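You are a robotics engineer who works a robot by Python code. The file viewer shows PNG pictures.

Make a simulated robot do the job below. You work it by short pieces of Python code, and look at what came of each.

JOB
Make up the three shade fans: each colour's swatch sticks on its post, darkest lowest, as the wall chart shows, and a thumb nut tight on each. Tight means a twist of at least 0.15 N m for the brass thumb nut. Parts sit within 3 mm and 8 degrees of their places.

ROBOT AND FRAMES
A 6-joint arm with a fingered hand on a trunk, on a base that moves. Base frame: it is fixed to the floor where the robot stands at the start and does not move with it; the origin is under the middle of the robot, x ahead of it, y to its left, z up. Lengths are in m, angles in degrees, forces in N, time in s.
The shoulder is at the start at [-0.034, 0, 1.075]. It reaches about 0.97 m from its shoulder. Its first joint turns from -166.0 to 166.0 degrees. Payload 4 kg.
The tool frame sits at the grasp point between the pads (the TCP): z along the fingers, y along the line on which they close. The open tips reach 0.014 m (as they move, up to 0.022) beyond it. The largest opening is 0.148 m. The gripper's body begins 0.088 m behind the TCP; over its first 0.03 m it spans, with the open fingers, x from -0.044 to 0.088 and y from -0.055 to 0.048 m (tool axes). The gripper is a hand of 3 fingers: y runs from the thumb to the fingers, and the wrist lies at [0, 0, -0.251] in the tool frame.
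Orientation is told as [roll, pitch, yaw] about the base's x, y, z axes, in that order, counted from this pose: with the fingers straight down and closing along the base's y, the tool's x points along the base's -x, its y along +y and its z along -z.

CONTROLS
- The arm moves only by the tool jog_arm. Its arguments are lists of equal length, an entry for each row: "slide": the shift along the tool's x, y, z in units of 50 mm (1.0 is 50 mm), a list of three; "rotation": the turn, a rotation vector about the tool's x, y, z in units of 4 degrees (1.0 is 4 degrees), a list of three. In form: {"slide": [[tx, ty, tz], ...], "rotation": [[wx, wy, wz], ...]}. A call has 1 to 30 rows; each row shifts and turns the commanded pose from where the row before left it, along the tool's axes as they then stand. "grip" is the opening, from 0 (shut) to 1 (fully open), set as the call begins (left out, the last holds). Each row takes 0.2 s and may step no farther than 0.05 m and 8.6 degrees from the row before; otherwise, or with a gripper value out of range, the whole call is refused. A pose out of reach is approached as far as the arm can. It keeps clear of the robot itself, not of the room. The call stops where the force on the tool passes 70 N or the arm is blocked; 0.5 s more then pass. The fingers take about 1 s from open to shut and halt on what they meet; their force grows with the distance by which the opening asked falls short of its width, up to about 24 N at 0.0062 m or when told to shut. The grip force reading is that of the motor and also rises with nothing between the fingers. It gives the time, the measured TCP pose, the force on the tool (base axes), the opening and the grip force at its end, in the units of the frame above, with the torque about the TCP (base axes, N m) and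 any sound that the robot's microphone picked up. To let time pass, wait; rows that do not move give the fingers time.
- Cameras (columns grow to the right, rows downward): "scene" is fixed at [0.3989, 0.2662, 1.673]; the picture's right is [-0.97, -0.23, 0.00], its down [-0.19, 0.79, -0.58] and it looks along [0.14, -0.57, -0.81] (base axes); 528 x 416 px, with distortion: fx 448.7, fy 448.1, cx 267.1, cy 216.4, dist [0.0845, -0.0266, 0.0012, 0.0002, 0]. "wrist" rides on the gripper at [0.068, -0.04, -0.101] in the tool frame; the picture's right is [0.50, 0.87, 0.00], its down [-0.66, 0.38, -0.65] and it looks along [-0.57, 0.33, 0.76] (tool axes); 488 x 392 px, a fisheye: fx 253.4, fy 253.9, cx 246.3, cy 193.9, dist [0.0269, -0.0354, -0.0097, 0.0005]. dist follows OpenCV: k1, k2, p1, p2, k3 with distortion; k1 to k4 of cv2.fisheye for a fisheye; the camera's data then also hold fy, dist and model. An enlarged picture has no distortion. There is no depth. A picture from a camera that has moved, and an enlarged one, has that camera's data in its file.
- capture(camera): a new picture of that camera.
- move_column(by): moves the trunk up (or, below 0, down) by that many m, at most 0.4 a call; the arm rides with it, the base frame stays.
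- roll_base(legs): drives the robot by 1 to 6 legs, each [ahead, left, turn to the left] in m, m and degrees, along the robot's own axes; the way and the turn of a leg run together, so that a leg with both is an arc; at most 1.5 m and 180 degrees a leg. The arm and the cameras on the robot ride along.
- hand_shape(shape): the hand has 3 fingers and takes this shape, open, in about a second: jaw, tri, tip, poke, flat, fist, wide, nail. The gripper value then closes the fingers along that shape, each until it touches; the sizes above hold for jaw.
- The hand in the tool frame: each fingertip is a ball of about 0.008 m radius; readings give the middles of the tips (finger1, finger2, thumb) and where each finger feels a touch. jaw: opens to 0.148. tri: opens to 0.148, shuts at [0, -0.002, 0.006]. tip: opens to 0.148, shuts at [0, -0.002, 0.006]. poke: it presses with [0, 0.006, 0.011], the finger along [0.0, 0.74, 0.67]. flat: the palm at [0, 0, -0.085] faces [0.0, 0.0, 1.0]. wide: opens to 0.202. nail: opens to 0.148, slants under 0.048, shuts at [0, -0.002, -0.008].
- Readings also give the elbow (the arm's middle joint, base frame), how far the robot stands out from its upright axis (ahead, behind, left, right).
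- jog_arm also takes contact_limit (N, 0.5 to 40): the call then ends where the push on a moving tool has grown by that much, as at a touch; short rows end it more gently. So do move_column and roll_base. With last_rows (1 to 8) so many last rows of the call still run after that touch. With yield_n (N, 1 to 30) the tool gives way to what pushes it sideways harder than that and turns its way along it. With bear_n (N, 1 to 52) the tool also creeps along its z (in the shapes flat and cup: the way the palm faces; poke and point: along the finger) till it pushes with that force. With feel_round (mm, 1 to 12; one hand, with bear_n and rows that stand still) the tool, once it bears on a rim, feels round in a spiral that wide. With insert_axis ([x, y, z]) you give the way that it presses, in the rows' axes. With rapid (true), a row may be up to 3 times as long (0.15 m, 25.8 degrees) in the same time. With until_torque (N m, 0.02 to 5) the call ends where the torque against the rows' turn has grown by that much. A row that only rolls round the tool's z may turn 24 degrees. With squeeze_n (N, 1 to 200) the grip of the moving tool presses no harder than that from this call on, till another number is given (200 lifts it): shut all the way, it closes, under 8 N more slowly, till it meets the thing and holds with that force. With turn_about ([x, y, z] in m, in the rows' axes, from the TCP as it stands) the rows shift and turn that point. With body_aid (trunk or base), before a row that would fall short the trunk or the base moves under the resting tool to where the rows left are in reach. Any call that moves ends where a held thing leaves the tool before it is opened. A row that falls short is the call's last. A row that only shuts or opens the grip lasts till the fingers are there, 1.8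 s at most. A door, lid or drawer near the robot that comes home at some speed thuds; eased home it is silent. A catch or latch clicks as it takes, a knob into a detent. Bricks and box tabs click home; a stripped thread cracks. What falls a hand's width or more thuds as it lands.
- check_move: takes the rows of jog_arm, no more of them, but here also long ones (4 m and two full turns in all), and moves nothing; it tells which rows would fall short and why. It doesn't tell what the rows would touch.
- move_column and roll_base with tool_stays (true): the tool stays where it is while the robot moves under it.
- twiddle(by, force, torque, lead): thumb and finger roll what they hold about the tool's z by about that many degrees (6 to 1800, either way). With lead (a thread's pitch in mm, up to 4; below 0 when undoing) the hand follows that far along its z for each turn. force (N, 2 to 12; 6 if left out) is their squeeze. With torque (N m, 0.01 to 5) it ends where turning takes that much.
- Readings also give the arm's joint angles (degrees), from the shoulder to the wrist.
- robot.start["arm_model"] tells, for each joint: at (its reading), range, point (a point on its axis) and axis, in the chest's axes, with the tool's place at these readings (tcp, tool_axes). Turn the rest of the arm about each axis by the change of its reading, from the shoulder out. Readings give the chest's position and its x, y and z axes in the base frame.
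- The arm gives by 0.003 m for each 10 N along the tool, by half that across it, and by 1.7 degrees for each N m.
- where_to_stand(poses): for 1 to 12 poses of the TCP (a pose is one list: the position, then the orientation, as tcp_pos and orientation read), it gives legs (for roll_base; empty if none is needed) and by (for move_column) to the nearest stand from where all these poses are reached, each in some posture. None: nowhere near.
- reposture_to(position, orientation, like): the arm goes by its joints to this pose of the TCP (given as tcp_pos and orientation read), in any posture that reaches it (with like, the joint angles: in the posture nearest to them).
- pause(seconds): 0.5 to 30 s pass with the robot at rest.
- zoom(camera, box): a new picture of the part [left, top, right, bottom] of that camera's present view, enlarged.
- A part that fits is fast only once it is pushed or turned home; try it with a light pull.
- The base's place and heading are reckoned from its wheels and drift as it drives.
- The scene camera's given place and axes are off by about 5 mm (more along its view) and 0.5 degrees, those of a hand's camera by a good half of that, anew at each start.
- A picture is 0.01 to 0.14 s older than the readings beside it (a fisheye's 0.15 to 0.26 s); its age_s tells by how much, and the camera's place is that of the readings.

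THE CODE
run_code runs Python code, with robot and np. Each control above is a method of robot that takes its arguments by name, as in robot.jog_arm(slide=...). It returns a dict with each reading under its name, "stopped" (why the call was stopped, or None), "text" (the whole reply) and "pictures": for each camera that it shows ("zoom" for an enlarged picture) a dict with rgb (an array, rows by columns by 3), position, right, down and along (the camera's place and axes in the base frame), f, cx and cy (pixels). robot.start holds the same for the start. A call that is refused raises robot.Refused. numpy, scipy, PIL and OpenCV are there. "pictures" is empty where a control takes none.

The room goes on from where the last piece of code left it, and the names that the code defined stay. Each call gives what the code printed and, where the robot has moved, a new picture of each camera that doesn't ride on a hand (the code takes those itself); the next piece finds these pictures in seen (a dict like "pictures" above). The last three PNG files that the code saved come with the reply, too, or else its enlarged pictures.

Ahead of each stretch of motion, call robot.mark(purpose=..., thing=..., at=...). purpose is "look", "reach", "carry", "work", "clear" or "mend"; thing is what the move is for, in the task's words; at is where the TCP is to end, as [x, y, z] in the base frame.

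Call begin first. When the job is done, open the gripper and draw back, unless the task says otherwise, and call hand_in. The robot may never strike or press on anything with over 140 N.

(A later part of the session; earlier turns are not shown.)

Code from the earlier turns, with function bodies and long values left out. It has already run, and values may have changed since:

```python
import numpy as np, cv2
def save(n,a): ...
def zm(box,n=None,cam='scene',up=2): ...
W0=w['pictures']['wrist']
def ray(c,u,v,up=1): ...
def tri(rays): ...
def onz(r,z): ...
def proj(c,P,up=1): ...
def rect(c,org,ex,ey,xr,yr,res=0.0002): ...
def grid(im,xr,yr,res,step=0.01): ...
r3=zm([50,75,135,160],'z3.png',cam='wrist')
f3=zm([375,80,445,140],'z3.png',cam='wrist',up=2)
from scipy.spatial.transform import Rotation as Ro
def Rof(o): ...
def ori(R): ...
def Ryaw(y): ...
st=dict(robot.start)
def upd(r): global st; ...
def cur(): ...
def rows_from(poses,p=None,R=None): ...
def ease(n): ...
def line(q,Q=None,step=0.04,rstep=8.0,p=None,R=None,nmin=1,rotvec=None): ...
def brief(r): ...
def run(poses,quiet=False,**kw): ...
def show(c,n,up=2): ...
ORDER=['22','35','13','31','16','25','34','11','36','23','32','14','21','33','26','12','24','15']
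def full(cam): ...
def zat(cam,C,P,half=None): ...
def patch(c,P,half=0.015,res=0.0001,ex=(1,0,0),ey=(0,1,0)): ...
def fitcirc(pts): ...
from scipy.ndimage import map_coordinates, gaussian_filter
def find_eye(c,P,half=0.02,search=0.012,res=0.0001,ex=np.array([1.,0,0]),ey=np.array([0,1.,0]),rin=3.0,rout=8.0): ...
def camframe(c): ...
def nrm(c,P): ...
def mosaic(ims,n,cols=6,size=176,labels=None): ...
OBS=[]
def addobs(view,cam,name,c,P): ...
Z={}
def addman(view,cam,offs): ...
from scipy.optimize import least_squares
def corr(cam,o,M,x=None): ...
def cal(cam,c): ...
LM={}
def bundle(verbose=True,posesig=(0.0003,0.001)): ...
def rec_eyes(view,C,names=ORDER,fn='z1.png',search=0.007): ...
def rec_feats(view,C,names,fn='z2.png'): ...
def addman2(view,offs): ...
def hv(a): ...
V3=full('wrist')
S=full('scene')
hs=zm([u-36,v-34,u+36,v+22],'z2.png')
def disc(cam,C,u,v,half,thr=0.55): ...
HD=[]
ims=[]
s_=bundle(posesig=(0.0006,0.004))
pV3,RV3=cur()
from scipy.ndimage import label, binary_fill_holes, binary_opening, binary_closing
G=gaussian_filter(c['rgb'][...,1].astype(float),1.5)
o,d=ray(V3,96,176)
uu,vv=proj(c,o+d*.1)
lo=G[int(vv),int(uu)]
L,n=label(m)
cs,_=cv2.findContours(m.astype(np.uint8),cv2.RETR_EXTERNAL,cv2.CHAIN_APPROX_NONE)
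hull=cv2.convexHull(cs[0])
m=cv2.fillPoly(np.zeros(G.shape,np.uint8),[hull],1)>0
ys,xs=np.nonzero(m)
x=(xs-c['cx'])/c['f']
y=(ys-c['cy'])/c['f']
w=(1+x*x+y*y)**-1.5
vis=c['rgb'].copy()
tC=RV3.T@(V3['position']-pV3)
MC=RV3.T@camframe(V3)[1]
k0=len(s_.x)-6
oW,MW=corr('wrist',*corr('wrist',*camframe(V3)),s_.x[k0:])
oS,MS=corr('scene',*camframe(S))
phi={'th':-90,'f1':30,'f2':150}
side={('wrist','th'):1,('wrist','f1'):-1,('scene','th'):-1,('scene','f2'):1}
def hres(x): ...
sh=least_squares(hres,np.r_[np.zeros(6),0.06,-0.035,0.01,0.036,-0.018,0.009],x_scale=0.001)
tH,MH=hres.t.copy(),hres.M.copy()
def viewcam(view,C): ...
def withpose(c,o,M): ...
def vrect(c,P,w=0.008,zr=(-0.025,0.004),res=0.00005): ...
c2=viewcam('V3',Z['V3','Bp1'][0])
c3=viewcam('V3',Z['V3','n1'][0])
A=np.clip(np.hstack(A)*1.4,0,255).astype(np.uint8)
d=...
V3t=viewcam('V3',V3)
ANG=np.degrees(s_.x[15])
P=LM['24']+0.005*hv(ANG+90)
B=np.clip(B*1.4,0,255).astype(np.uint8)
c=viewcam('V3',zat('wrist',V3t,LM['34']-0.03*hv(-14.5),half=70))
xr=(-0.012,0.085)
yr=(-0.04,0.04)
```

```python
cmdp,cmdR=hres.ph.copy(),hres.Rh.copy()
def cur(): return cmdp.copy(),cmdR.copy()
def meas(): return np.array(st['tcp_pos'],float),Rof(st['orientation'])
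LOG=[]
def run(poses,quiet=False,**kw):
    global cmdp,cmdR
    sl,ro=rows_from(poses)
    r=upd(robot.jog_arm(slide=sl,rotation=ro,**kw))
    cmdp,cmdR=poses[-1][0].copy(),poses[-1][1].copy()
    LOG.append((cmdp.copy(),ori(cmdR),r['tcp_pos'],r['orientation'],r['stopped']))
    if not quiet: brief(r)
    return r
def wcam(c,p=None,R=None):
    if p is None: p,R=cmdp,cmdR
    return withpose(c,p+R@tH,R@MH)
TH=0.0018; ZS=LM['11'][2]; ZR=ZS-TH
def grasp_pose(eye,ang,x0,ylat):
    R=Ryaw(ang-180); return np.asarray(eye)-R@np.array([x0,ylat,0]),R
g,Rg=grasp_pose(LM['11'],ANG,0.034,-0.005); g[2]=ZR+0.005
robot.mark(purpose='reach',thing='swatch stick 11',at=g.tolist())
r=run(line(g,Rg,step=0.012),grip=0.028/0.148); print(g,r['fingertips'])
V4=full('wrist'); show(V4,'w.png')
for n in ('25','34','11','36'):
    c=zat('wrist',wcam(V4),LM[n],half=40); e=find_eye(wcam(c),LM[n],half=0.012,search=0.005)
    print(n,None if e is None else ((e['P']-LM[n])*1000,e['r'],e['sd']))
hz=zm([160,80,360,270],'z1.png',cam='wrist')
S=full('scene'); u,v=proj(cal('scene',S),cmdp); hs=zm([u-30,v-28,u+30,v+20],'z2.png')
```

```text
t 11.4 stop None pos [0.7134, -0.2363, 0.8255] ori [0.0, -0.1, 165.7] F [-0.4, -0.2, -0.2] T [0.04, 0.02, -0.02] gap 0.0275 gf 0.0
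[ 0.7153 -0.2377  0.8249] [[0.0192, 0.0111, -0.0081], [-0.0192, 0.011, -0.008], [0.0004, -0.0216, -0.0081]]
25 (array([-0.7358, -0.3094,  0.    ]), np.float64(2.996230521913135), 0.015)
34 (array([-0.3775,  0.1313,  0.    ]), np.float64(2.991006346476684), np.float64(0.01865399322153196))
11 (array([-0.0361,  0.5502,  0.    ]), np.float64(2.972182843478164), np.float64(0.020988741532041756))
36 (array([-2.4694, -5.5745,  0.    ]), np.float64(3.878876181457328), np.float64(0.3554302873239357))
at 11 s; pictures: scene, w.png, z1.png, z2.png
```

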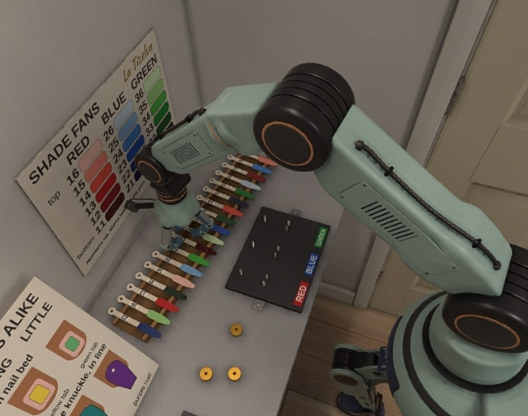

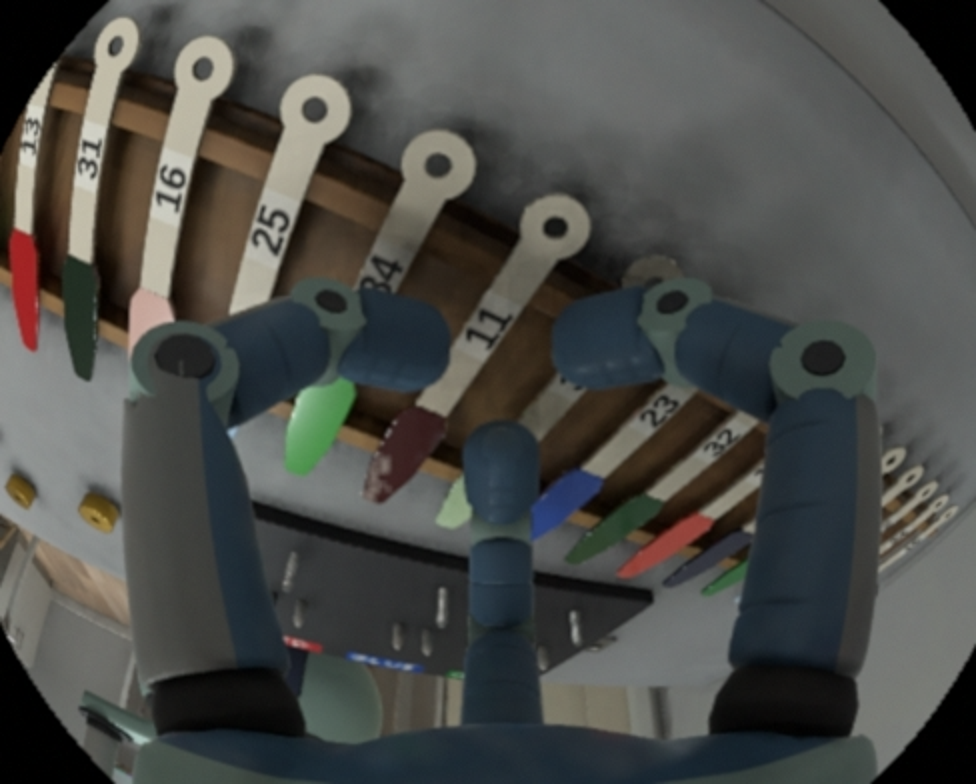

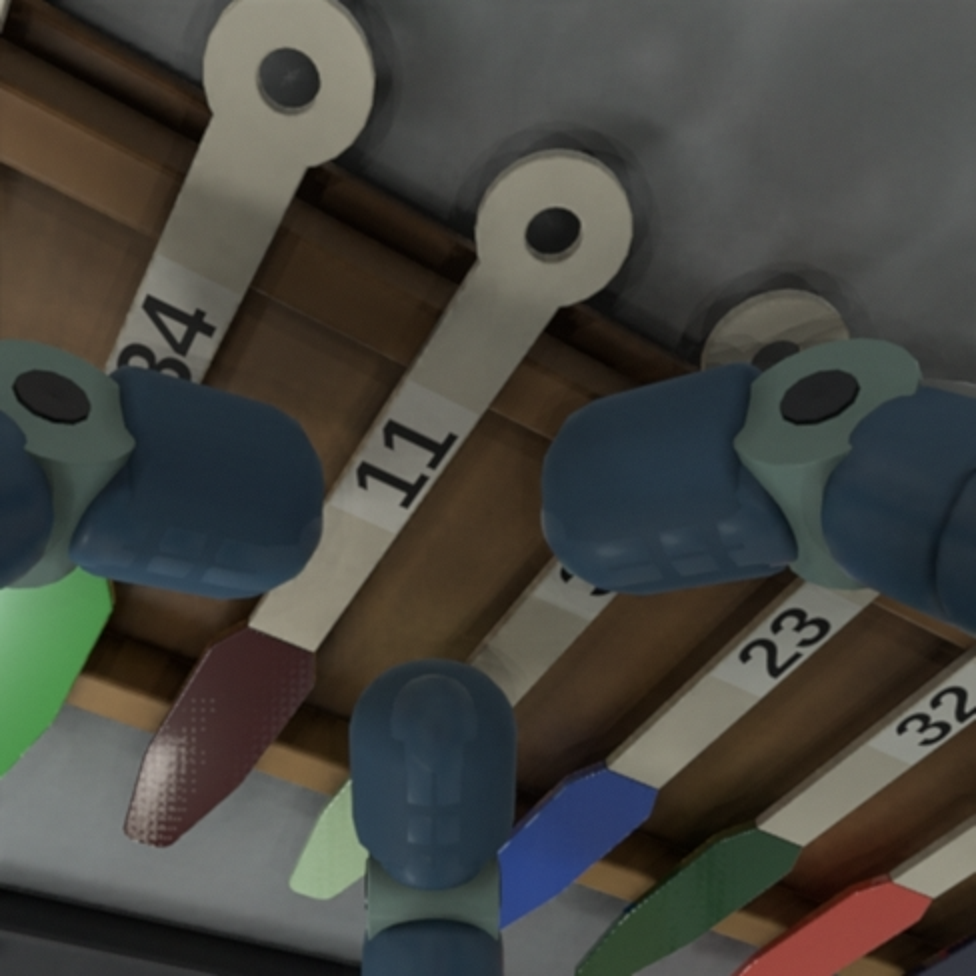

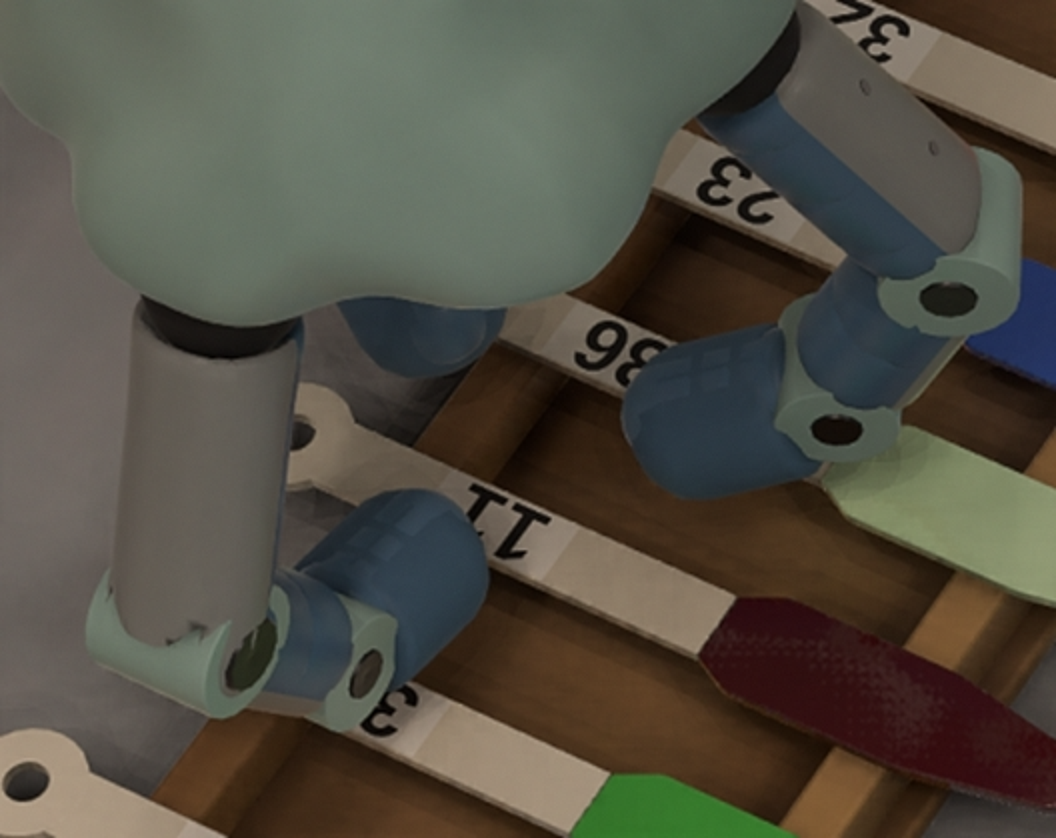

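```python
def pnp(obs,p0,R0_,sig=(0.002,0.01),verbose=True):
    def f(x):
        R=Ro.from_rotvec(x[3:]).as_matrix()@R0_; p=p0+x[:3]; o=p+R@tH; M=R@MH; out=[]
        for P,xy,sg in obs:
            q=M.T@(P-o); out.append((q[:2]/q[2]-xy)*q[2]**2/np.linalg.norm(q)/sg)
        return np.concatenate(out+[x[:3]/sig[0],x[3:]/sig[1]])
    s=least_squares(f,np.zeros(6),x_scale=0.001,loss='soft_l1',f_scale=2)
    sd=np.sqrt(np.diag(np.linalg.inv(s.jac.T@s.jac)))
    if verbose: print('pnp dp',s.x[:3]*1000,'drot',np.degrees(s.x[3:]),'sd',sd[:3]*1000,np.degrees(sd[3:]),'res',np.round(s.fun[:-6],1))
    return p0+s.x[:3],Ro.from_rotvec(s.x[3:]).as_matrix()@R0_
def find_top(c,P,rad,half=0.008,res=0.00005):
    # flat round top of a post: best disc by edge strength
    im=patch(c,P,half,res); g=gaussian_filter(im.astype(np.float32).mean(2),1.5); gx,gy=np.gradient(g,axis=1),np.gradient(g,axis=0)
    th=np.linspace(0,2*np.pi,48,endpoint=False); k=rad/res; n=g.shape[0]; w=int(0.004/res)
    Y,X=np.mgrid[n//2-w:n//2+w,n//2-w:n//2+w].astype(float); sc=0
    for t in th:
        co=[Y+k*np.sin(t),X+k*np.cos(t)]; d=-(map_coordinates(gx,co,order=1)*np.cos(t)+map_coordinates(gy,co,order=1)*np.sin(t)); sc=sc+np.sqrt(np.abs(d)+0.05)*np.where(d>0,1,0.6)
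    for rr in (0,0.35,0.7):
        for t in th[::6]:
            co=[Y+rr*k*np.sin(t),X+rr*k*np.cos(t)]; sc=sc-0.7*np.sqrt(np.hypot(map_coordinates(gx,co,order=1),map_coordinates(gy,co,order=1)))
    sc=gaussian_filter(sc,1); v,u=np.unravel_index(np.argmax(sc),sc.shape); u,v=X[v,u],Y[v,u]
    vis=np.clip(im*1.4,0,255).astype(np.uint8); cv2.circle(vis,(int(u),int(v)),int(k),(255,0,0),1,cv2.LINE_AA)
    return dict(P=np.asarray(P)+[u*res-half,half-v*res,0],vis=vis)
def see(names,C=None,fn='z1.png',search=0.005):
    C=full('wrist') if C is None else C; obs=[];ims=[];lab=[]
    for n in names:
        if (LM[n]-wcam(C)['position'])@wcam(C)['along']<0.02: continue
        c=zat('wrist',wcam(C),LM[n],half=40 if n in ORDER else 30)
        if c is None: continue
        c=wcam(c)
        if n in ORDER:
            e=find_eye(c,LM[n],half=0.013,search=search)
            if not(e and e['score']>40 and e['sd']<0.06 and abs(e['r']-3.0)<0.15): continue
        else: e=find_top(c,LM[n],0.0015)
        obs.append((LM[n].copy(),nrm(c,e['P']),0.00007)); ims.append(e['vis']); lab.append(n)
    if fn and ims: mosaic(ims,fn,labels=lab)
    print(lab); return obs
ob=see(['13','31','16','25','34','11','33','26','12','24','Rpost','Bpost','Gpost'],V4)
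pv,Rv=pnp(ob,cmdp,cmdR); print(pv,ori(Rv),cmdp,ori(cmdR))
r=robot.capture(camera='scene'); print(r.keys())
```

```text
['13', '31', '16', '25', '34', '11', '33', '26', '12', '24', 'Rpost', 'Bpost', 'Gpost']
pnp dp [0.7192 0.1587 1.6941] drot [ 0.2986 -0.0502 -0.5139] sd [0.0289 0.0355 0.0439] [0.0143 0.0213 0.011 ] res [ 0.1 -0.   0.2 -0.   0.1 -0.   0.4  0.1 -0.1  0.1  0.1  0.4  0.2 -0.3  0.3 -0.2  0.4 -0.1  0.1 -0.3 -0.2  0.3 -0.5  0.2 -0.7 -0.5]
[ 0.7161 -0.2375  0.8266] [ -0.3016  -0.0274 165.0017] [ 0.7153 -0.2377  0.8249] [  0.       0.     165.5156]
dict_keys(['stopped', 'text', 'taken', 'pictures'])
at 11 s; pictures: z1.png
```

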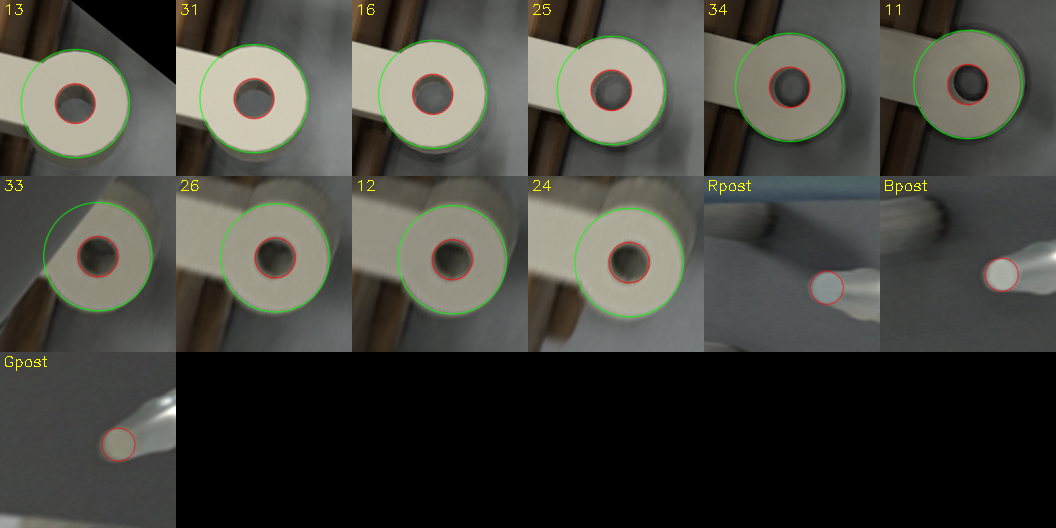

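```python
cmdp,cmdR=pv.copy(),Rv.copy()
g2=g.copy(); g2[2]=ZR+0.004
P=[(g2,Rg)]+[(g2-[0,0,0.0007*i],Rg) for i in range(1,10)]
robot.mark(purpose='reach',thing='swatch stick 11',at=[g[0],g[1],ZR])
r=run(P,contact_limit=1.0); print(r['text'])
ob=see(['13','31','16','25','34','11','26','12','Rpost','Bpost','Gpost'],search=0.008)
pv,Rv=pnp(ob,cmdp,cmdR); print(pv,ori(Rv),'above rail',(pv[2]-ZR)*1000)
hz=zm([160,80,360,270],'z2.png',cam='wrist')
```

```text
t 13.7 stop None pos [0.7133, -0.2363, 0.8168] ori [0.5, 0.2, 165.6] F [0.4, 0.2, 0.0] T [-0.02, -0.05, -0.01] gap 0.0275 gf 0.1
time: 13.7
tcp_pos: [0.7133, -0.2363, 0.8168]
orientation: [0.5, 0.2, 165.6]
force: [0.4, 0.2, 0.0]
ft_torque: [-0.02, -0.05, -0.01]
finger_gap: 0.0275
gripper_force: 0.1
shape: nail
fingertips: [[0.0192, 0.0111, -0.0081], [-0.0192, 0.011, -0.008], [0.0004, -0.0216, -0.0081]]
joint angles: [15.1, 40.6, 0.0, 85.6, 3.0, 44.3, 87.5]
elbow: [0.4533, -0.1579, 1.2872]
joints allow a turn about the tool's z of: [80.0, -260.0]
trunk travel left (down, up): [-0.228, 0.089]
robot x, y, heading: [0.186, -0.0873, 0.1]
stands out: [0.63, 0.302, 0.353, 0.26]
chest position: [0.1222, -0.0879, 1.0801]
chest axes: [[0.9859, 0.004, -0.1673], [-0.0041, 1.0, 0.0], [0.1673, 0.0007, 0.9859]]
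['13', '31', '16', '25', '34', '11', '26', '12', 'Rpost', 'Bpost', 'Gpost']
pnp dp [ 0.893  -1.3929 -1.2235] drot [-0.0375  0.39   -0.5164] sd [0.0312 0.0398 0.0446] [0.0179 0.0264 0.015 ] res [-0.4 -0.4 -0.1 -0.2  0.1 -0.1 -0.3 -0.4 -0.3  0.2  0.1  0.5 -0.4 -0.2 -0.7 -0.2  2.2 -1.1 -4.7 -0.9  8.4  8.1]
[ 0.7162 -0.239   0.8164] [  0.1355  -0.3676 164.9988] above rail -3.5234893529757505
at 14 s; pictures: scene, z1.png, z2.png
```

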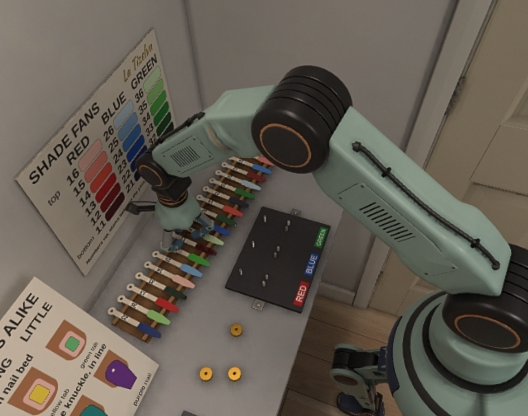

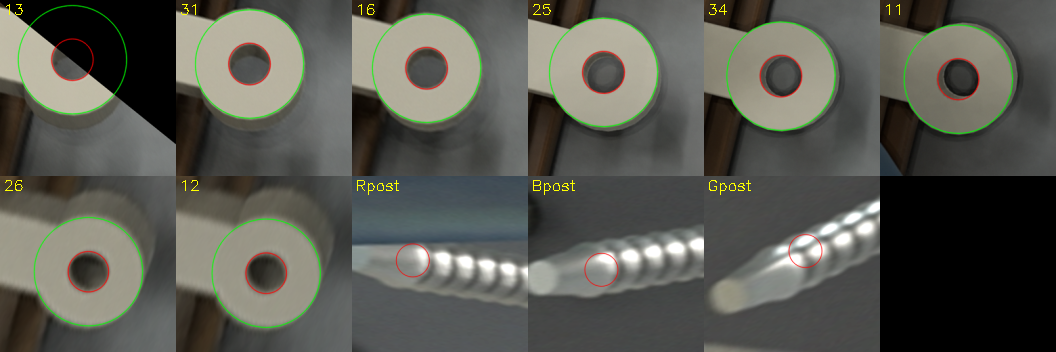

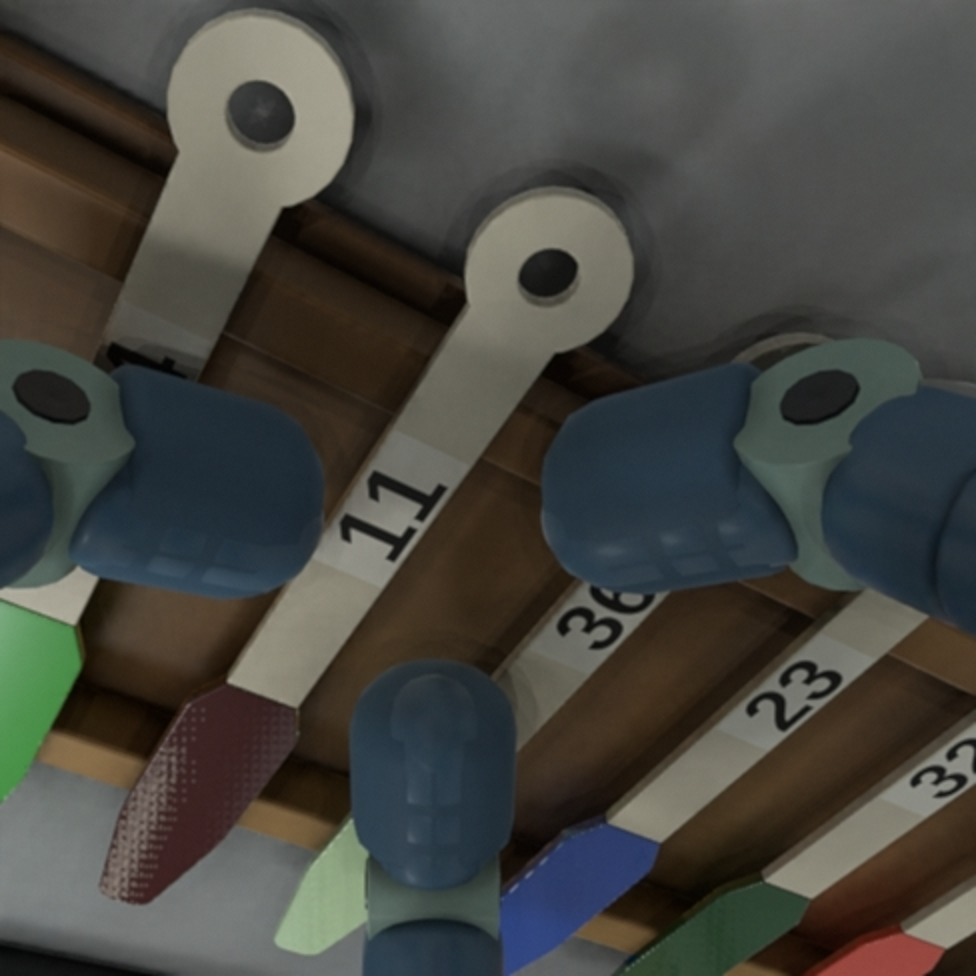

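```python
cmd_keep=(cmdp.copy(),cmdR.copy())
cmdp,cmdR=pv.copy(),Rv.copy()
ob=see(['31','16','25','34','11','26','12','Rpost','Bpost','Gpost'],search=0.004)
pv,Rv=pnp(ob,cmdp,cmdR); print(pv,ori(Rv),'above rail',(pv[2]-ZR)*1000)
cmdp,cmdR=cmd_keep
def toolcam(c): return withpose(c,tH,MH)
def disc_rz(C,u,v,k,w,up=2):
    o,d=ray(toolcam(C),u,v,up); a=np.radians(phi[k]); er=np.array([np.cos(a),np.sin(a),0]); et=np.array([-np.sin(a),np.cos(a),0])
    s=(side['wrist',k]*w-o@et)/(d@et); P=o+s*d; return np.array([P@er,P[2]])*1000
for nm,C,pts in (('open',W0,((141,355),(172,237),(828,237),(867,357))),('nail',V3,((192,356),(340,304),(663,305),(815,358)))):
    print(nm,disc_rz(C,*pts[0],'th',0.00818),disc_rz(C,*pts[1],'th',0.00703),disc_rz(C,*pts[2],'f1',0.00703),disc_rz(C,*pts[3],'f1',0.00818))
print(disc_rz(r3,532,562,'th',0.00703),disc_rz(f3,428,623,'f1',0.00703))
# side view of finger1 in its own plane
c=robot.zoom(camera='wrist',box=[260,115,400,235])['pictures']['zoom']; a=np.radians(30); er=np.array([np.cos(a),np.sin(a),0])
xr=(0.0,0.07);yr=(-0.012,0.06)
save('z2.png',grid(rect(toolcam(c),[0,0,0],er,[0,0,-1],xr,yr,0.0001),xr,yr,0.0001))
S=full('scene'); u,v=proj(cal('scene',S),cmdp); hs=zm([u-30,v-28,u+30,v+20],'z3.png')
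```

```text
['31', '16', '25', '34', '11', '26', '12', 'Rpost', 'Bpost', 'Gpost']
pnp dp [-0.0103  0.0219 -0.0395] drot [-0.0145  0.0213  0.0057] sd [0.0347 0.041  0.0579] [0.0206 0.0298 0.0159] res [-0.6 -0.4 -0.1 -0.1 -0.2 -0.2 -0.5 -0.   0.5  0.7 -0.5 -0.2 -0.7 -0.3  1.8 -1.5 -4.1 -0.7 13.8 13.5]
[ 0.7162 -0.239   0.8164] [  0.155   -0.3844 165.0043] above rail -3.563003045857882
open [ 66.2432 -53.5034] [ 78.3143 -22.0509] [ 78.5989 -20.9451] [ 66.4526 -53.905 ]
nail [ 59.1963 -49.4462] [ 41.1737 -20.07  ] [ 40.5817 -19.7076] [ 58.981  -49.6394]
[ 78.4163 -21.9844] [ 78.5429 -21.2999]
at 14 s; pictures: z1.png, z2.png, z3.png
```

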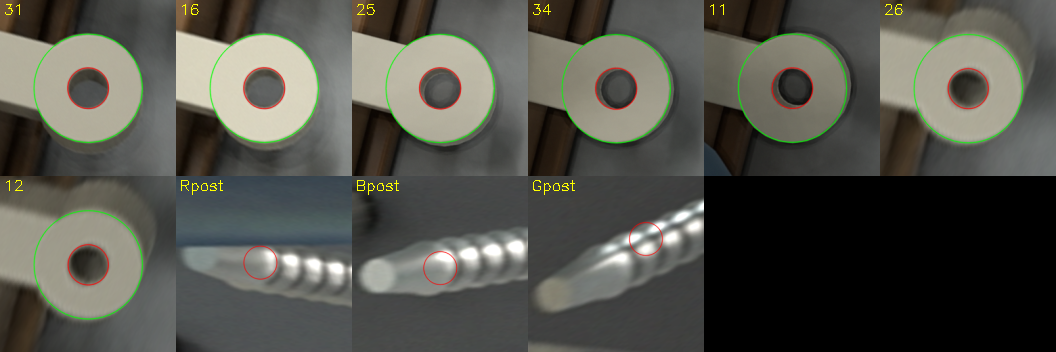

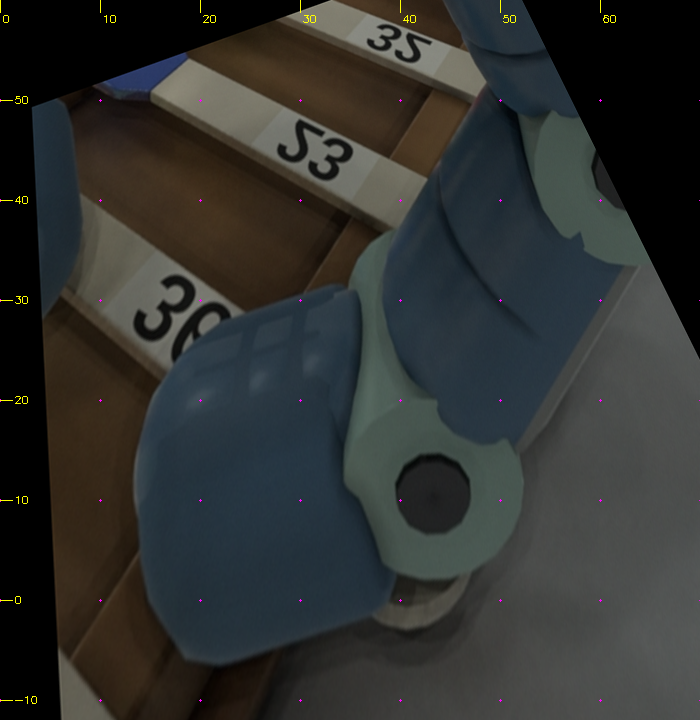

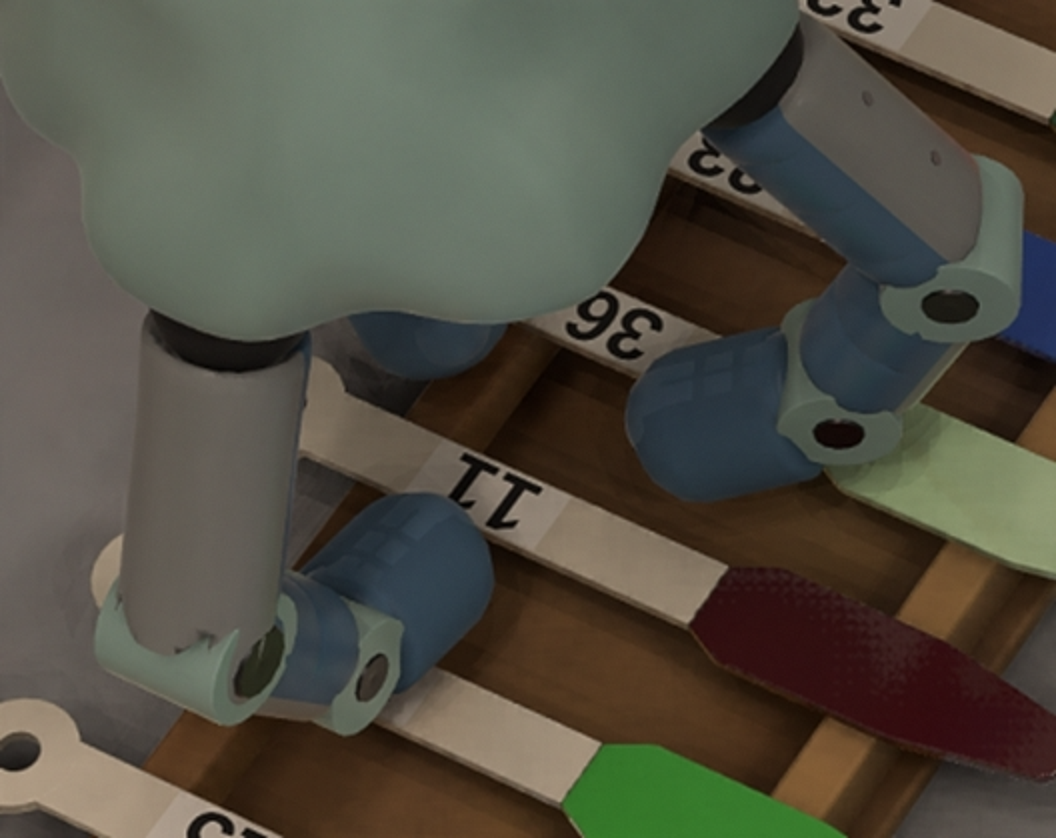

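```python
dz=0.0065
for n in LM: LM[n]=LM[n]-[0,0,dz]
tH=tH+[0,0,dz]; ZS=LM['11'][2]; ZR=ZS-TH
oS=oS-[0,0,dz]
def scam(c): return withpose(c,oS,MS)
print(ZR,cmdp,tH)
P=[(cmdp-[0,0,0.0006*i],cmdR.copy()) for i in range(1,10)]
robot.mark(purpose='reach',thing='swatch stick 11',at=[g[0],g[1],ZR])
c0=cmdp.copy()
r=run(P,contact_limit=1.0); print(r['text'])
cmd_keep=(cmdp.copy(),cmdR.copy())
cmdp=pv+[0,0,r['tcp_pos'][2]-0.8168]; cmdR=Ryaw(165.0)
ob=see(['31','16','25','34','11','26','12'],search=0.005)
pv,Rv=pnp(ob,cmdp,cmdR,sig=(0.002,0.003)); print(pv,ori(Rv),'above rail',(pv[2]-ZR)*1000)
hz=zm([160,80,360,270],'z2.png',cam='wrist')
```

```text
0.8134436049145769 [ 0.7153 -0.2377  0.8176] [ 0.0654 -0.0405 -0.0967]
t 15.4 stop stopped in row 6: the force on the tool changed by as much as was asked; the commanded pose now lies on the row's line, as far along as the tool got pos [0.7134, -0.2368, 0.8136] ori [0.5, 0.2, 165.6] F [-0.2, 0.1, 1.3] T [0.02, 0.03, 0.01] gap 0.0274 gf 0.0
time: 15.4
tcp_pos: [0.7134, -0.2368, 0.8136]
orientation: [0.5, 0.2, 165.6]
force: [-0.2, 0.1, 1.3]
ft_torque: [0.02, 0.03, 0.01]
finger_gap: 0.0274
gripper_force: 0.0
shape: nail
fingertips: [[0.0192, 0.0111, -0.0081], [-0.0192, 0.011, -0.008], [0.0004, -0.0216, -0.0081]]
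joint angles: [15.1, 40.9, 0.0, 85.6, 3.0, 44.0, 87.5]
elbow: [0.4566, -0.1582, 1.2868]
joints allow a turn about the tool's z of: [80.0, -260.0]
trunk travel left (down, up): [-0.228, 0.089]
robot x, y, heading: [0.186, -0.0873, 0.1]
stands out: [0.63, 0.302, 0.353, 0.26]
chest position: [0.1222, -0.0879, 1.0801]
chest axes: [[0.9859, 0.0041, -0.1673], [-0.0041, 1.0, 0.0], [0.1673, 0.0007, 0.9859]]
stopped in row 6: the force on the tool changed by as much as was asked; the commanded pose now lies on the row's line, as far along as the tool got
['31', '16', '25', '34', '11', '26', '12']
pnp dp [-0.1897  0.0801 -0.2954] drot [-0.1202  0.0307 -0.0026] sd [0.0347 0.0432 0.1187] [0.0486 0.1681 0.0164] res [ 0.2 -0.1  0.3  0.  -0.1 -0.3 -0.6 -0.1  0.3  0.5 -0.1  0.   0.1 -0.1]
[ 0.716  -0.2389  0.8129] [  0.124    0.0015 164.9974] above rail -0.5584487004215433
at 15 s; pictures: scene, z1.png, z2.png
```

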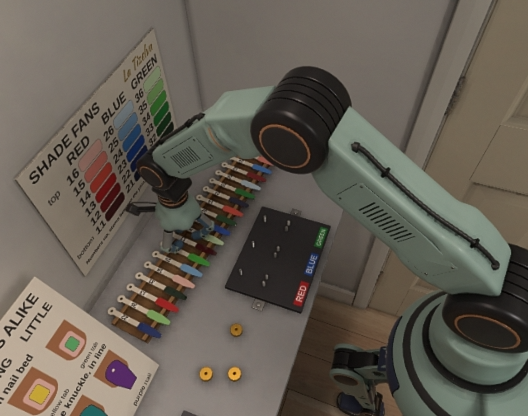

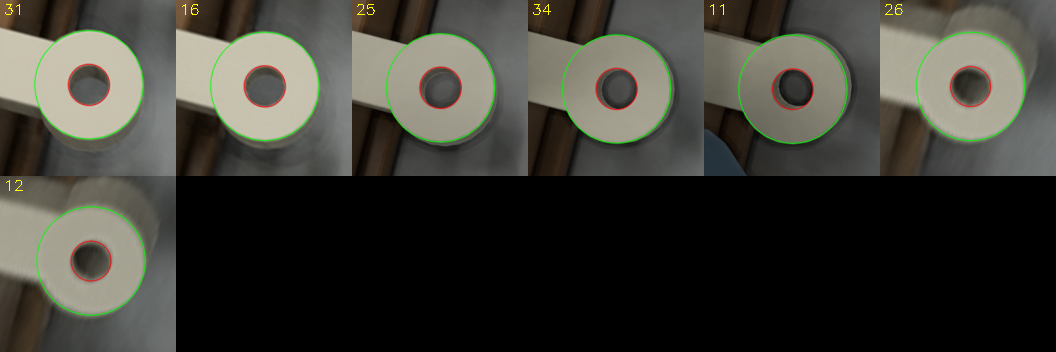

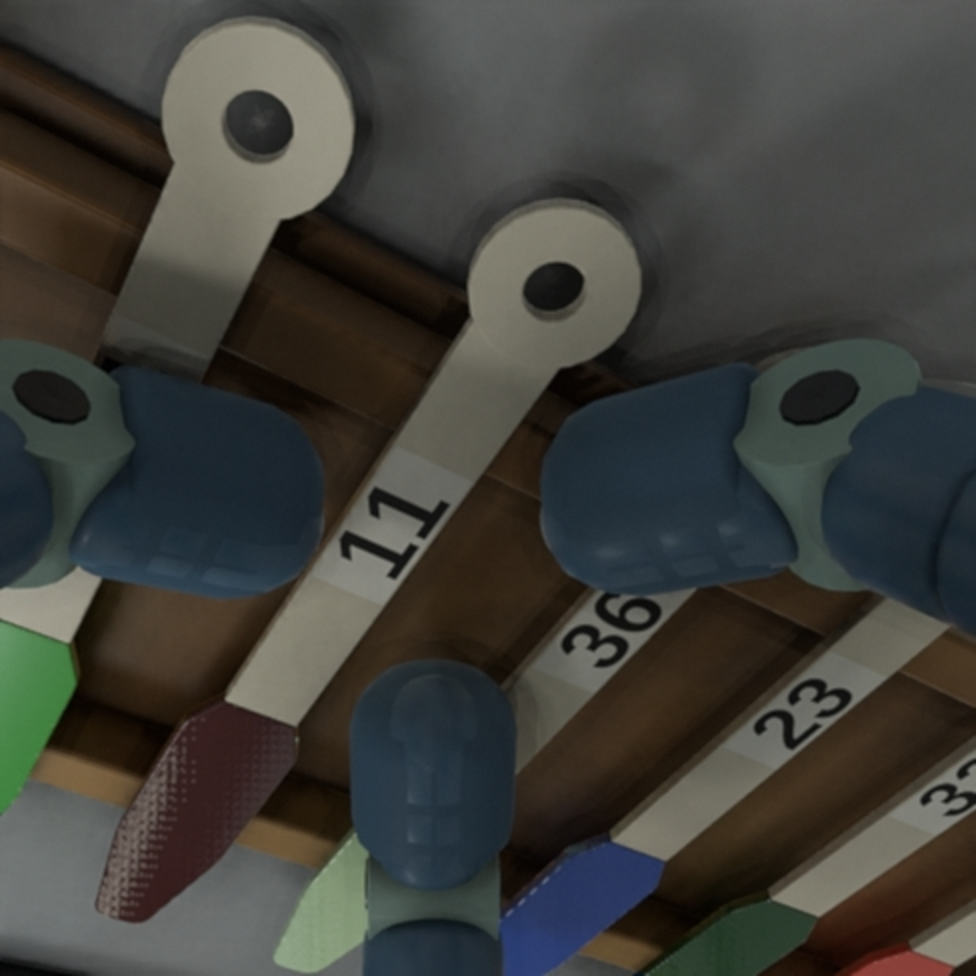

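```python
cmdp,cmdR=pv.copy(),Rv.copy()
robot.mark(purpose='reach',thing='swatch stick 11',at=cmdp.tolist())
r=run([(cmdp.copy(),cmdR.copy())],grip=0,squeeze_n=4); print(r['text'])
hz=zm([160,80,360,270],'z2.png',cam='wrist')
S=full('scene'); u,v=proj(scam(S),cmdp); hs=zm([u-30,v-28,u+30,v+20],'z3.png')
```

```text
t 16.7 stop None pos [0.7133, -0.2369, 0.8138] ori [0.5, 0.2, 165.7] F [-0.3, 0.6, 1.5] T [0.02, 0.0, -0.02] gap 0.0104 gf 3.6
time: 16.7
tcp_pos: [0.7133, -0.2369, 0.8138]
orientation: [0.5, 0.2, 165.7]
force: [-0.3, 0.6, 1.5]
mean force: [-0.29, 0.01, 0.73]
ft_torque: [0.02, 0.0, -0.02]
finger_gap: 0.0104
gripper_force: 3.6
shape: nail
fingertips: [[0.0122, 0.0068, -0.0079], [-0.0075, 0.0047, -0.0075], [-0.0003, -0.0152, -0.0081]]
touch: [-, [-0.0072, -0.0008, -0.0021], [-0.0006, -0.01, -0.0021]]
joint angles: [15.1, 40.9, 0.0, 85.6, 3.1, 44.1, 87.5]
elbow: [0.4566, -0.1582, 1.2868]
joints allow a turn about the tool's z of: [80.0, -260.0]
trunk travel left (down, up): [-0.228, 0.089]
robot x, y, heading: [0.186, -0.0873, 0.1]
stands out: [0.63, 0.302, 0.353, 0.26]
chest position: [0.1221, -0.088, 1.08]
chest axes: [[0.9859, 0.004, -0.1673], [-0.0041, 1.0, 0.0], [0.1673, 0.0007, 0.9859]]
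at 17 s; pictures: scene, z2.png, z3.png
```

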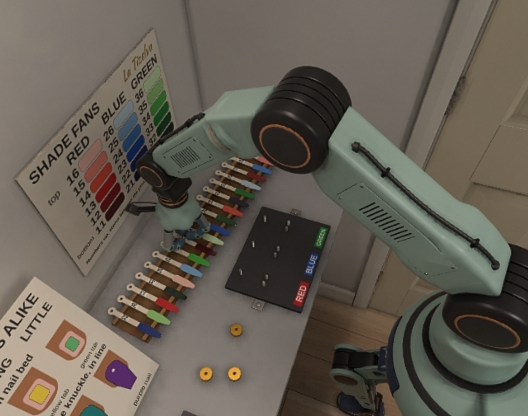

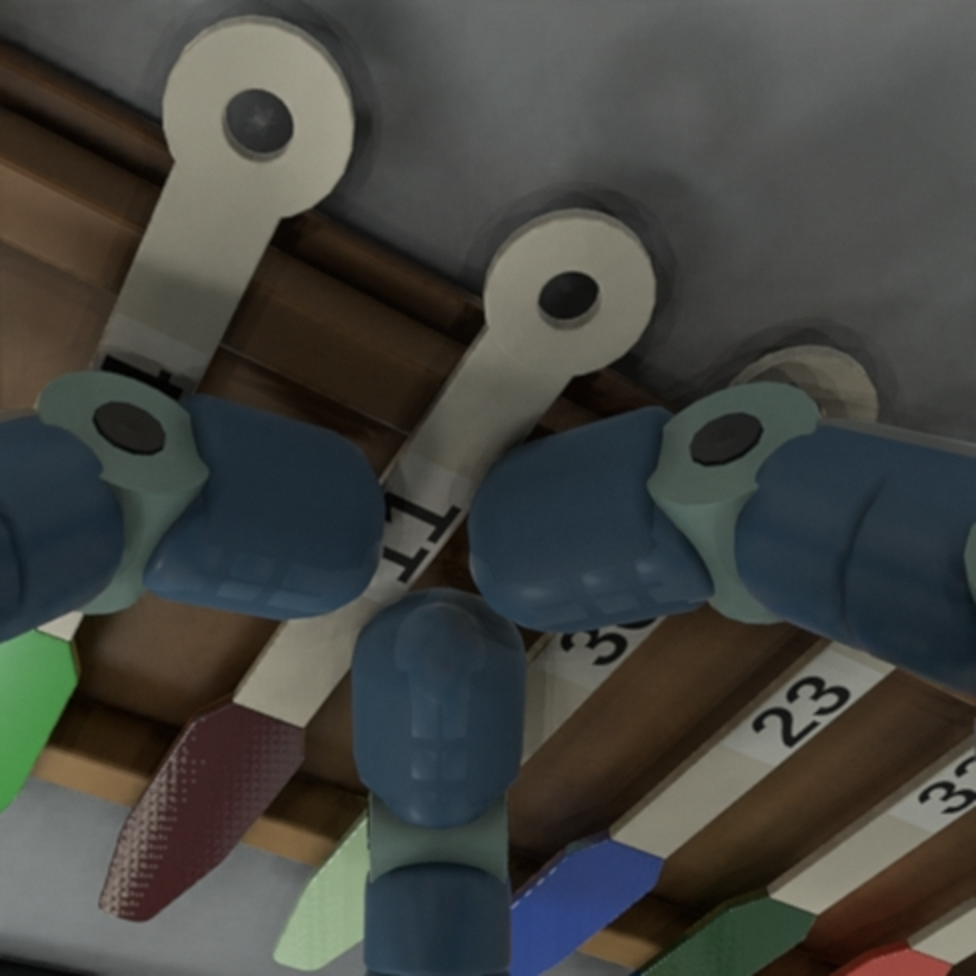

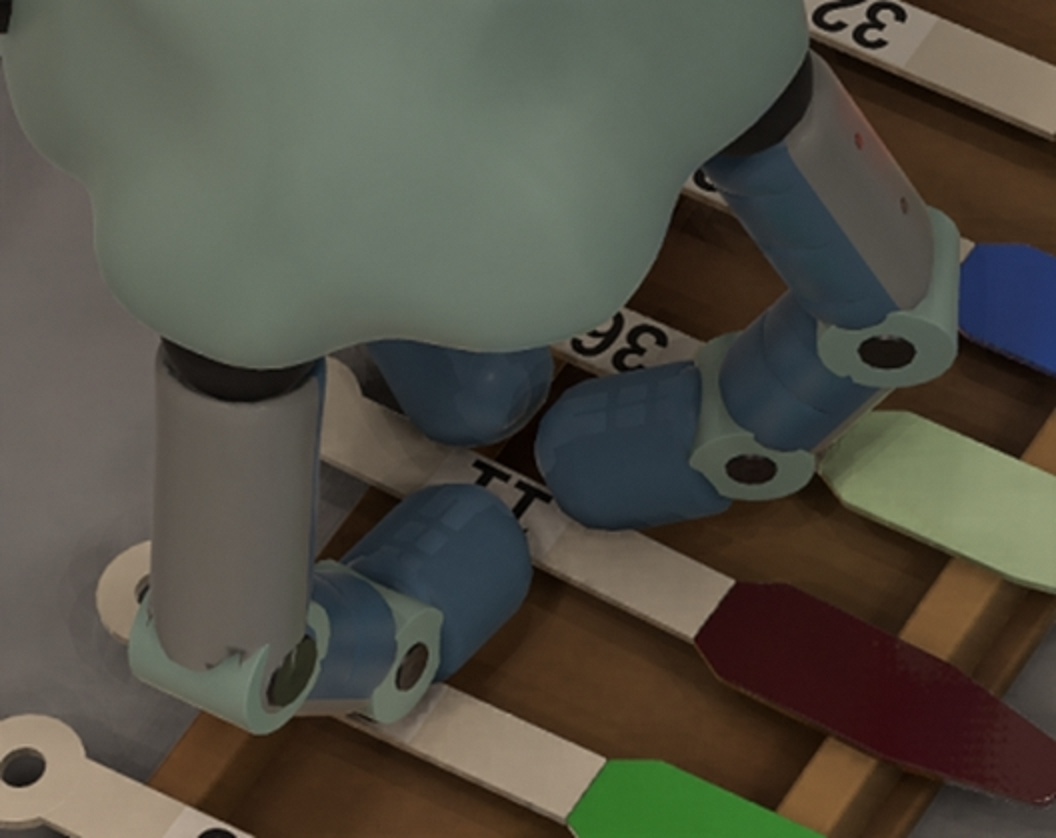

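```python
robot.mark(purpose='carry',thing='swatch stick 11',at=(cmdp+[0,0,0.012]).tolist())
r=run([(cmdp+[0,0,z],cmdR.copy()) for z in (0.001,0.0025,0.005,0.0085,0.012)]); print(r['text'])
hz=zm([160,80,360,270],'z2.png',cam='wrist')
S=full('scene'); u,v=proj(scam(S),cmdp); hs=zm([u-30,v-28,u+30,v+20],'z3.png')
```

```text
t 18.1 stop None pos [0.7122, -0.2357, 0.8259] ori [0.5, 0.2, 165.6] F [-0.1, 0.0, 0.3] T [-0.01, 0.02, 0.04] gap 0.0089 gf 4.3
time: 18.1
tcp_pos: [0.7122, -0.2357, 0.8259]
orientation: [0.5, 0.2, 165.6]
force: [-0.1, 0.0, 0.3]
ft_torque: [-0.01, 0.02, 0.04]
finger_gap: 0.0089
gripper_force: 4.3
shape: nail
fingertips: [[0.0084, 0.0056, -0.0085], [-0.0072, 0.0059, -0.0091], [-0.0003, -0.0131, -0.008]]
touch: [[0.0072, -0.0004, -0.0039], [-0.0055, -0.0005, -0.0029], [0.0002, -0.0101, -0.0004]]
joint angles: [15.2, 39.6, 0.0, 85.8, 3.0, 45.1, 87.5]
elbow: [0.4529, -0.1556, 1.296]
joints allow a turn about the tool's z of: [80.0, -260.0]
trunk travel left (down, up): [-0.228, 0.089]
robot x, y, heading: [0.186, -0.0873, 0.1]
stands out: [0.629, 0.302, 0.353, 0.26]
chest position: [0.1221, -0.0879, 1.0801]
chest axes: [[0.9859, 0.004, -0.1673], [-0.0041, 1.0, 0.0], [0.1673, 0.0007, 0.9859]]
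at 18 s; pictures: scene, z2.png, z3.png
```

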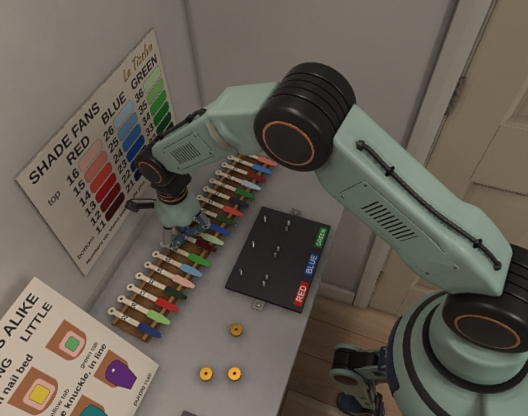

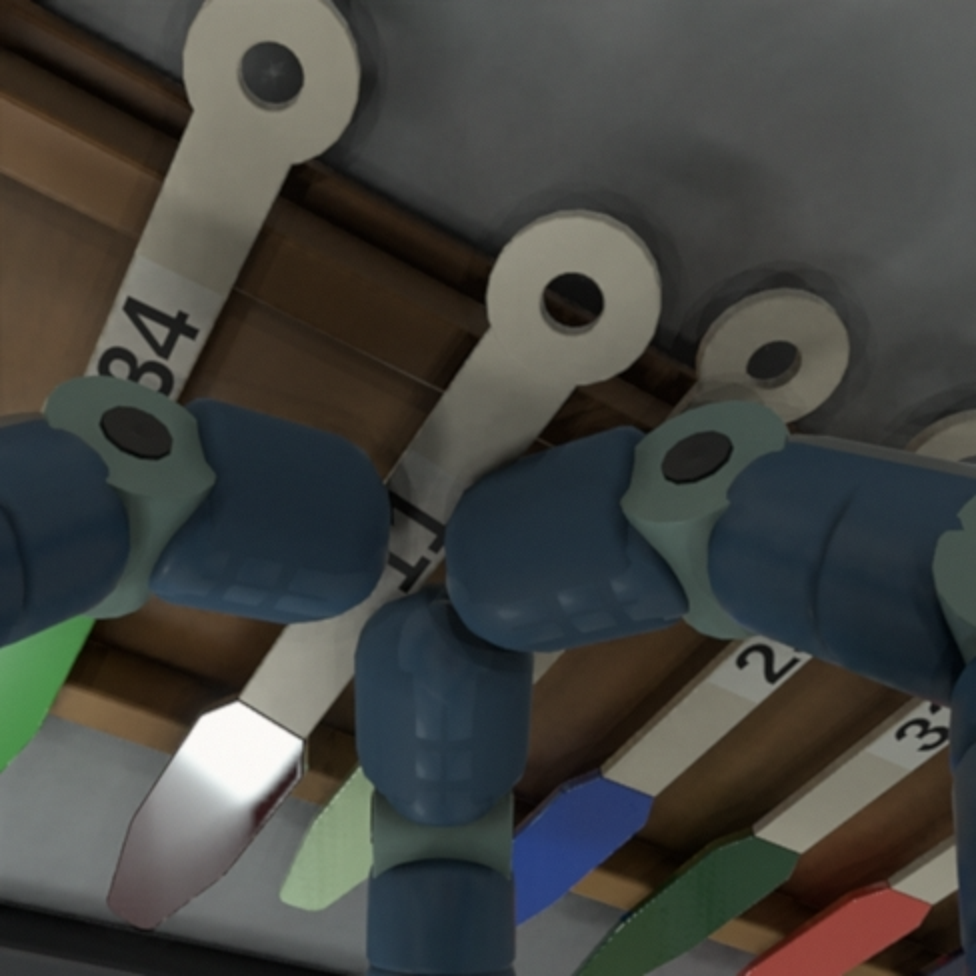

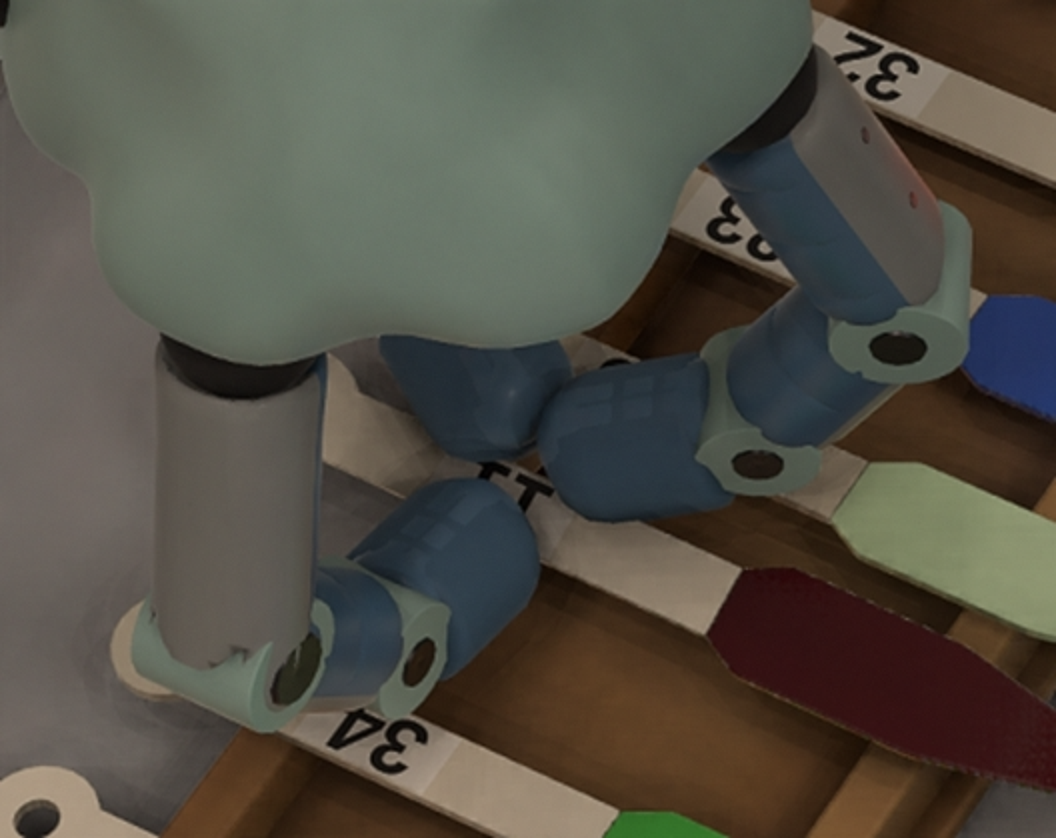

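```python
S=full('scene'); c=scam(zat('scene',scam(S),LM['35']-0.06*hv(ANG),half=36))
xr=(0.055,0.125);yr=(-0.015,0.015)
A=grid(rect(c,LM['35'],-hv(ANG),-hv(ANG+90),xr,yr,0.00007),xr,yr,0.00007,step=0.005); save('z1.png',A)
```

```text
at 18 s; pictures: z1.png
```

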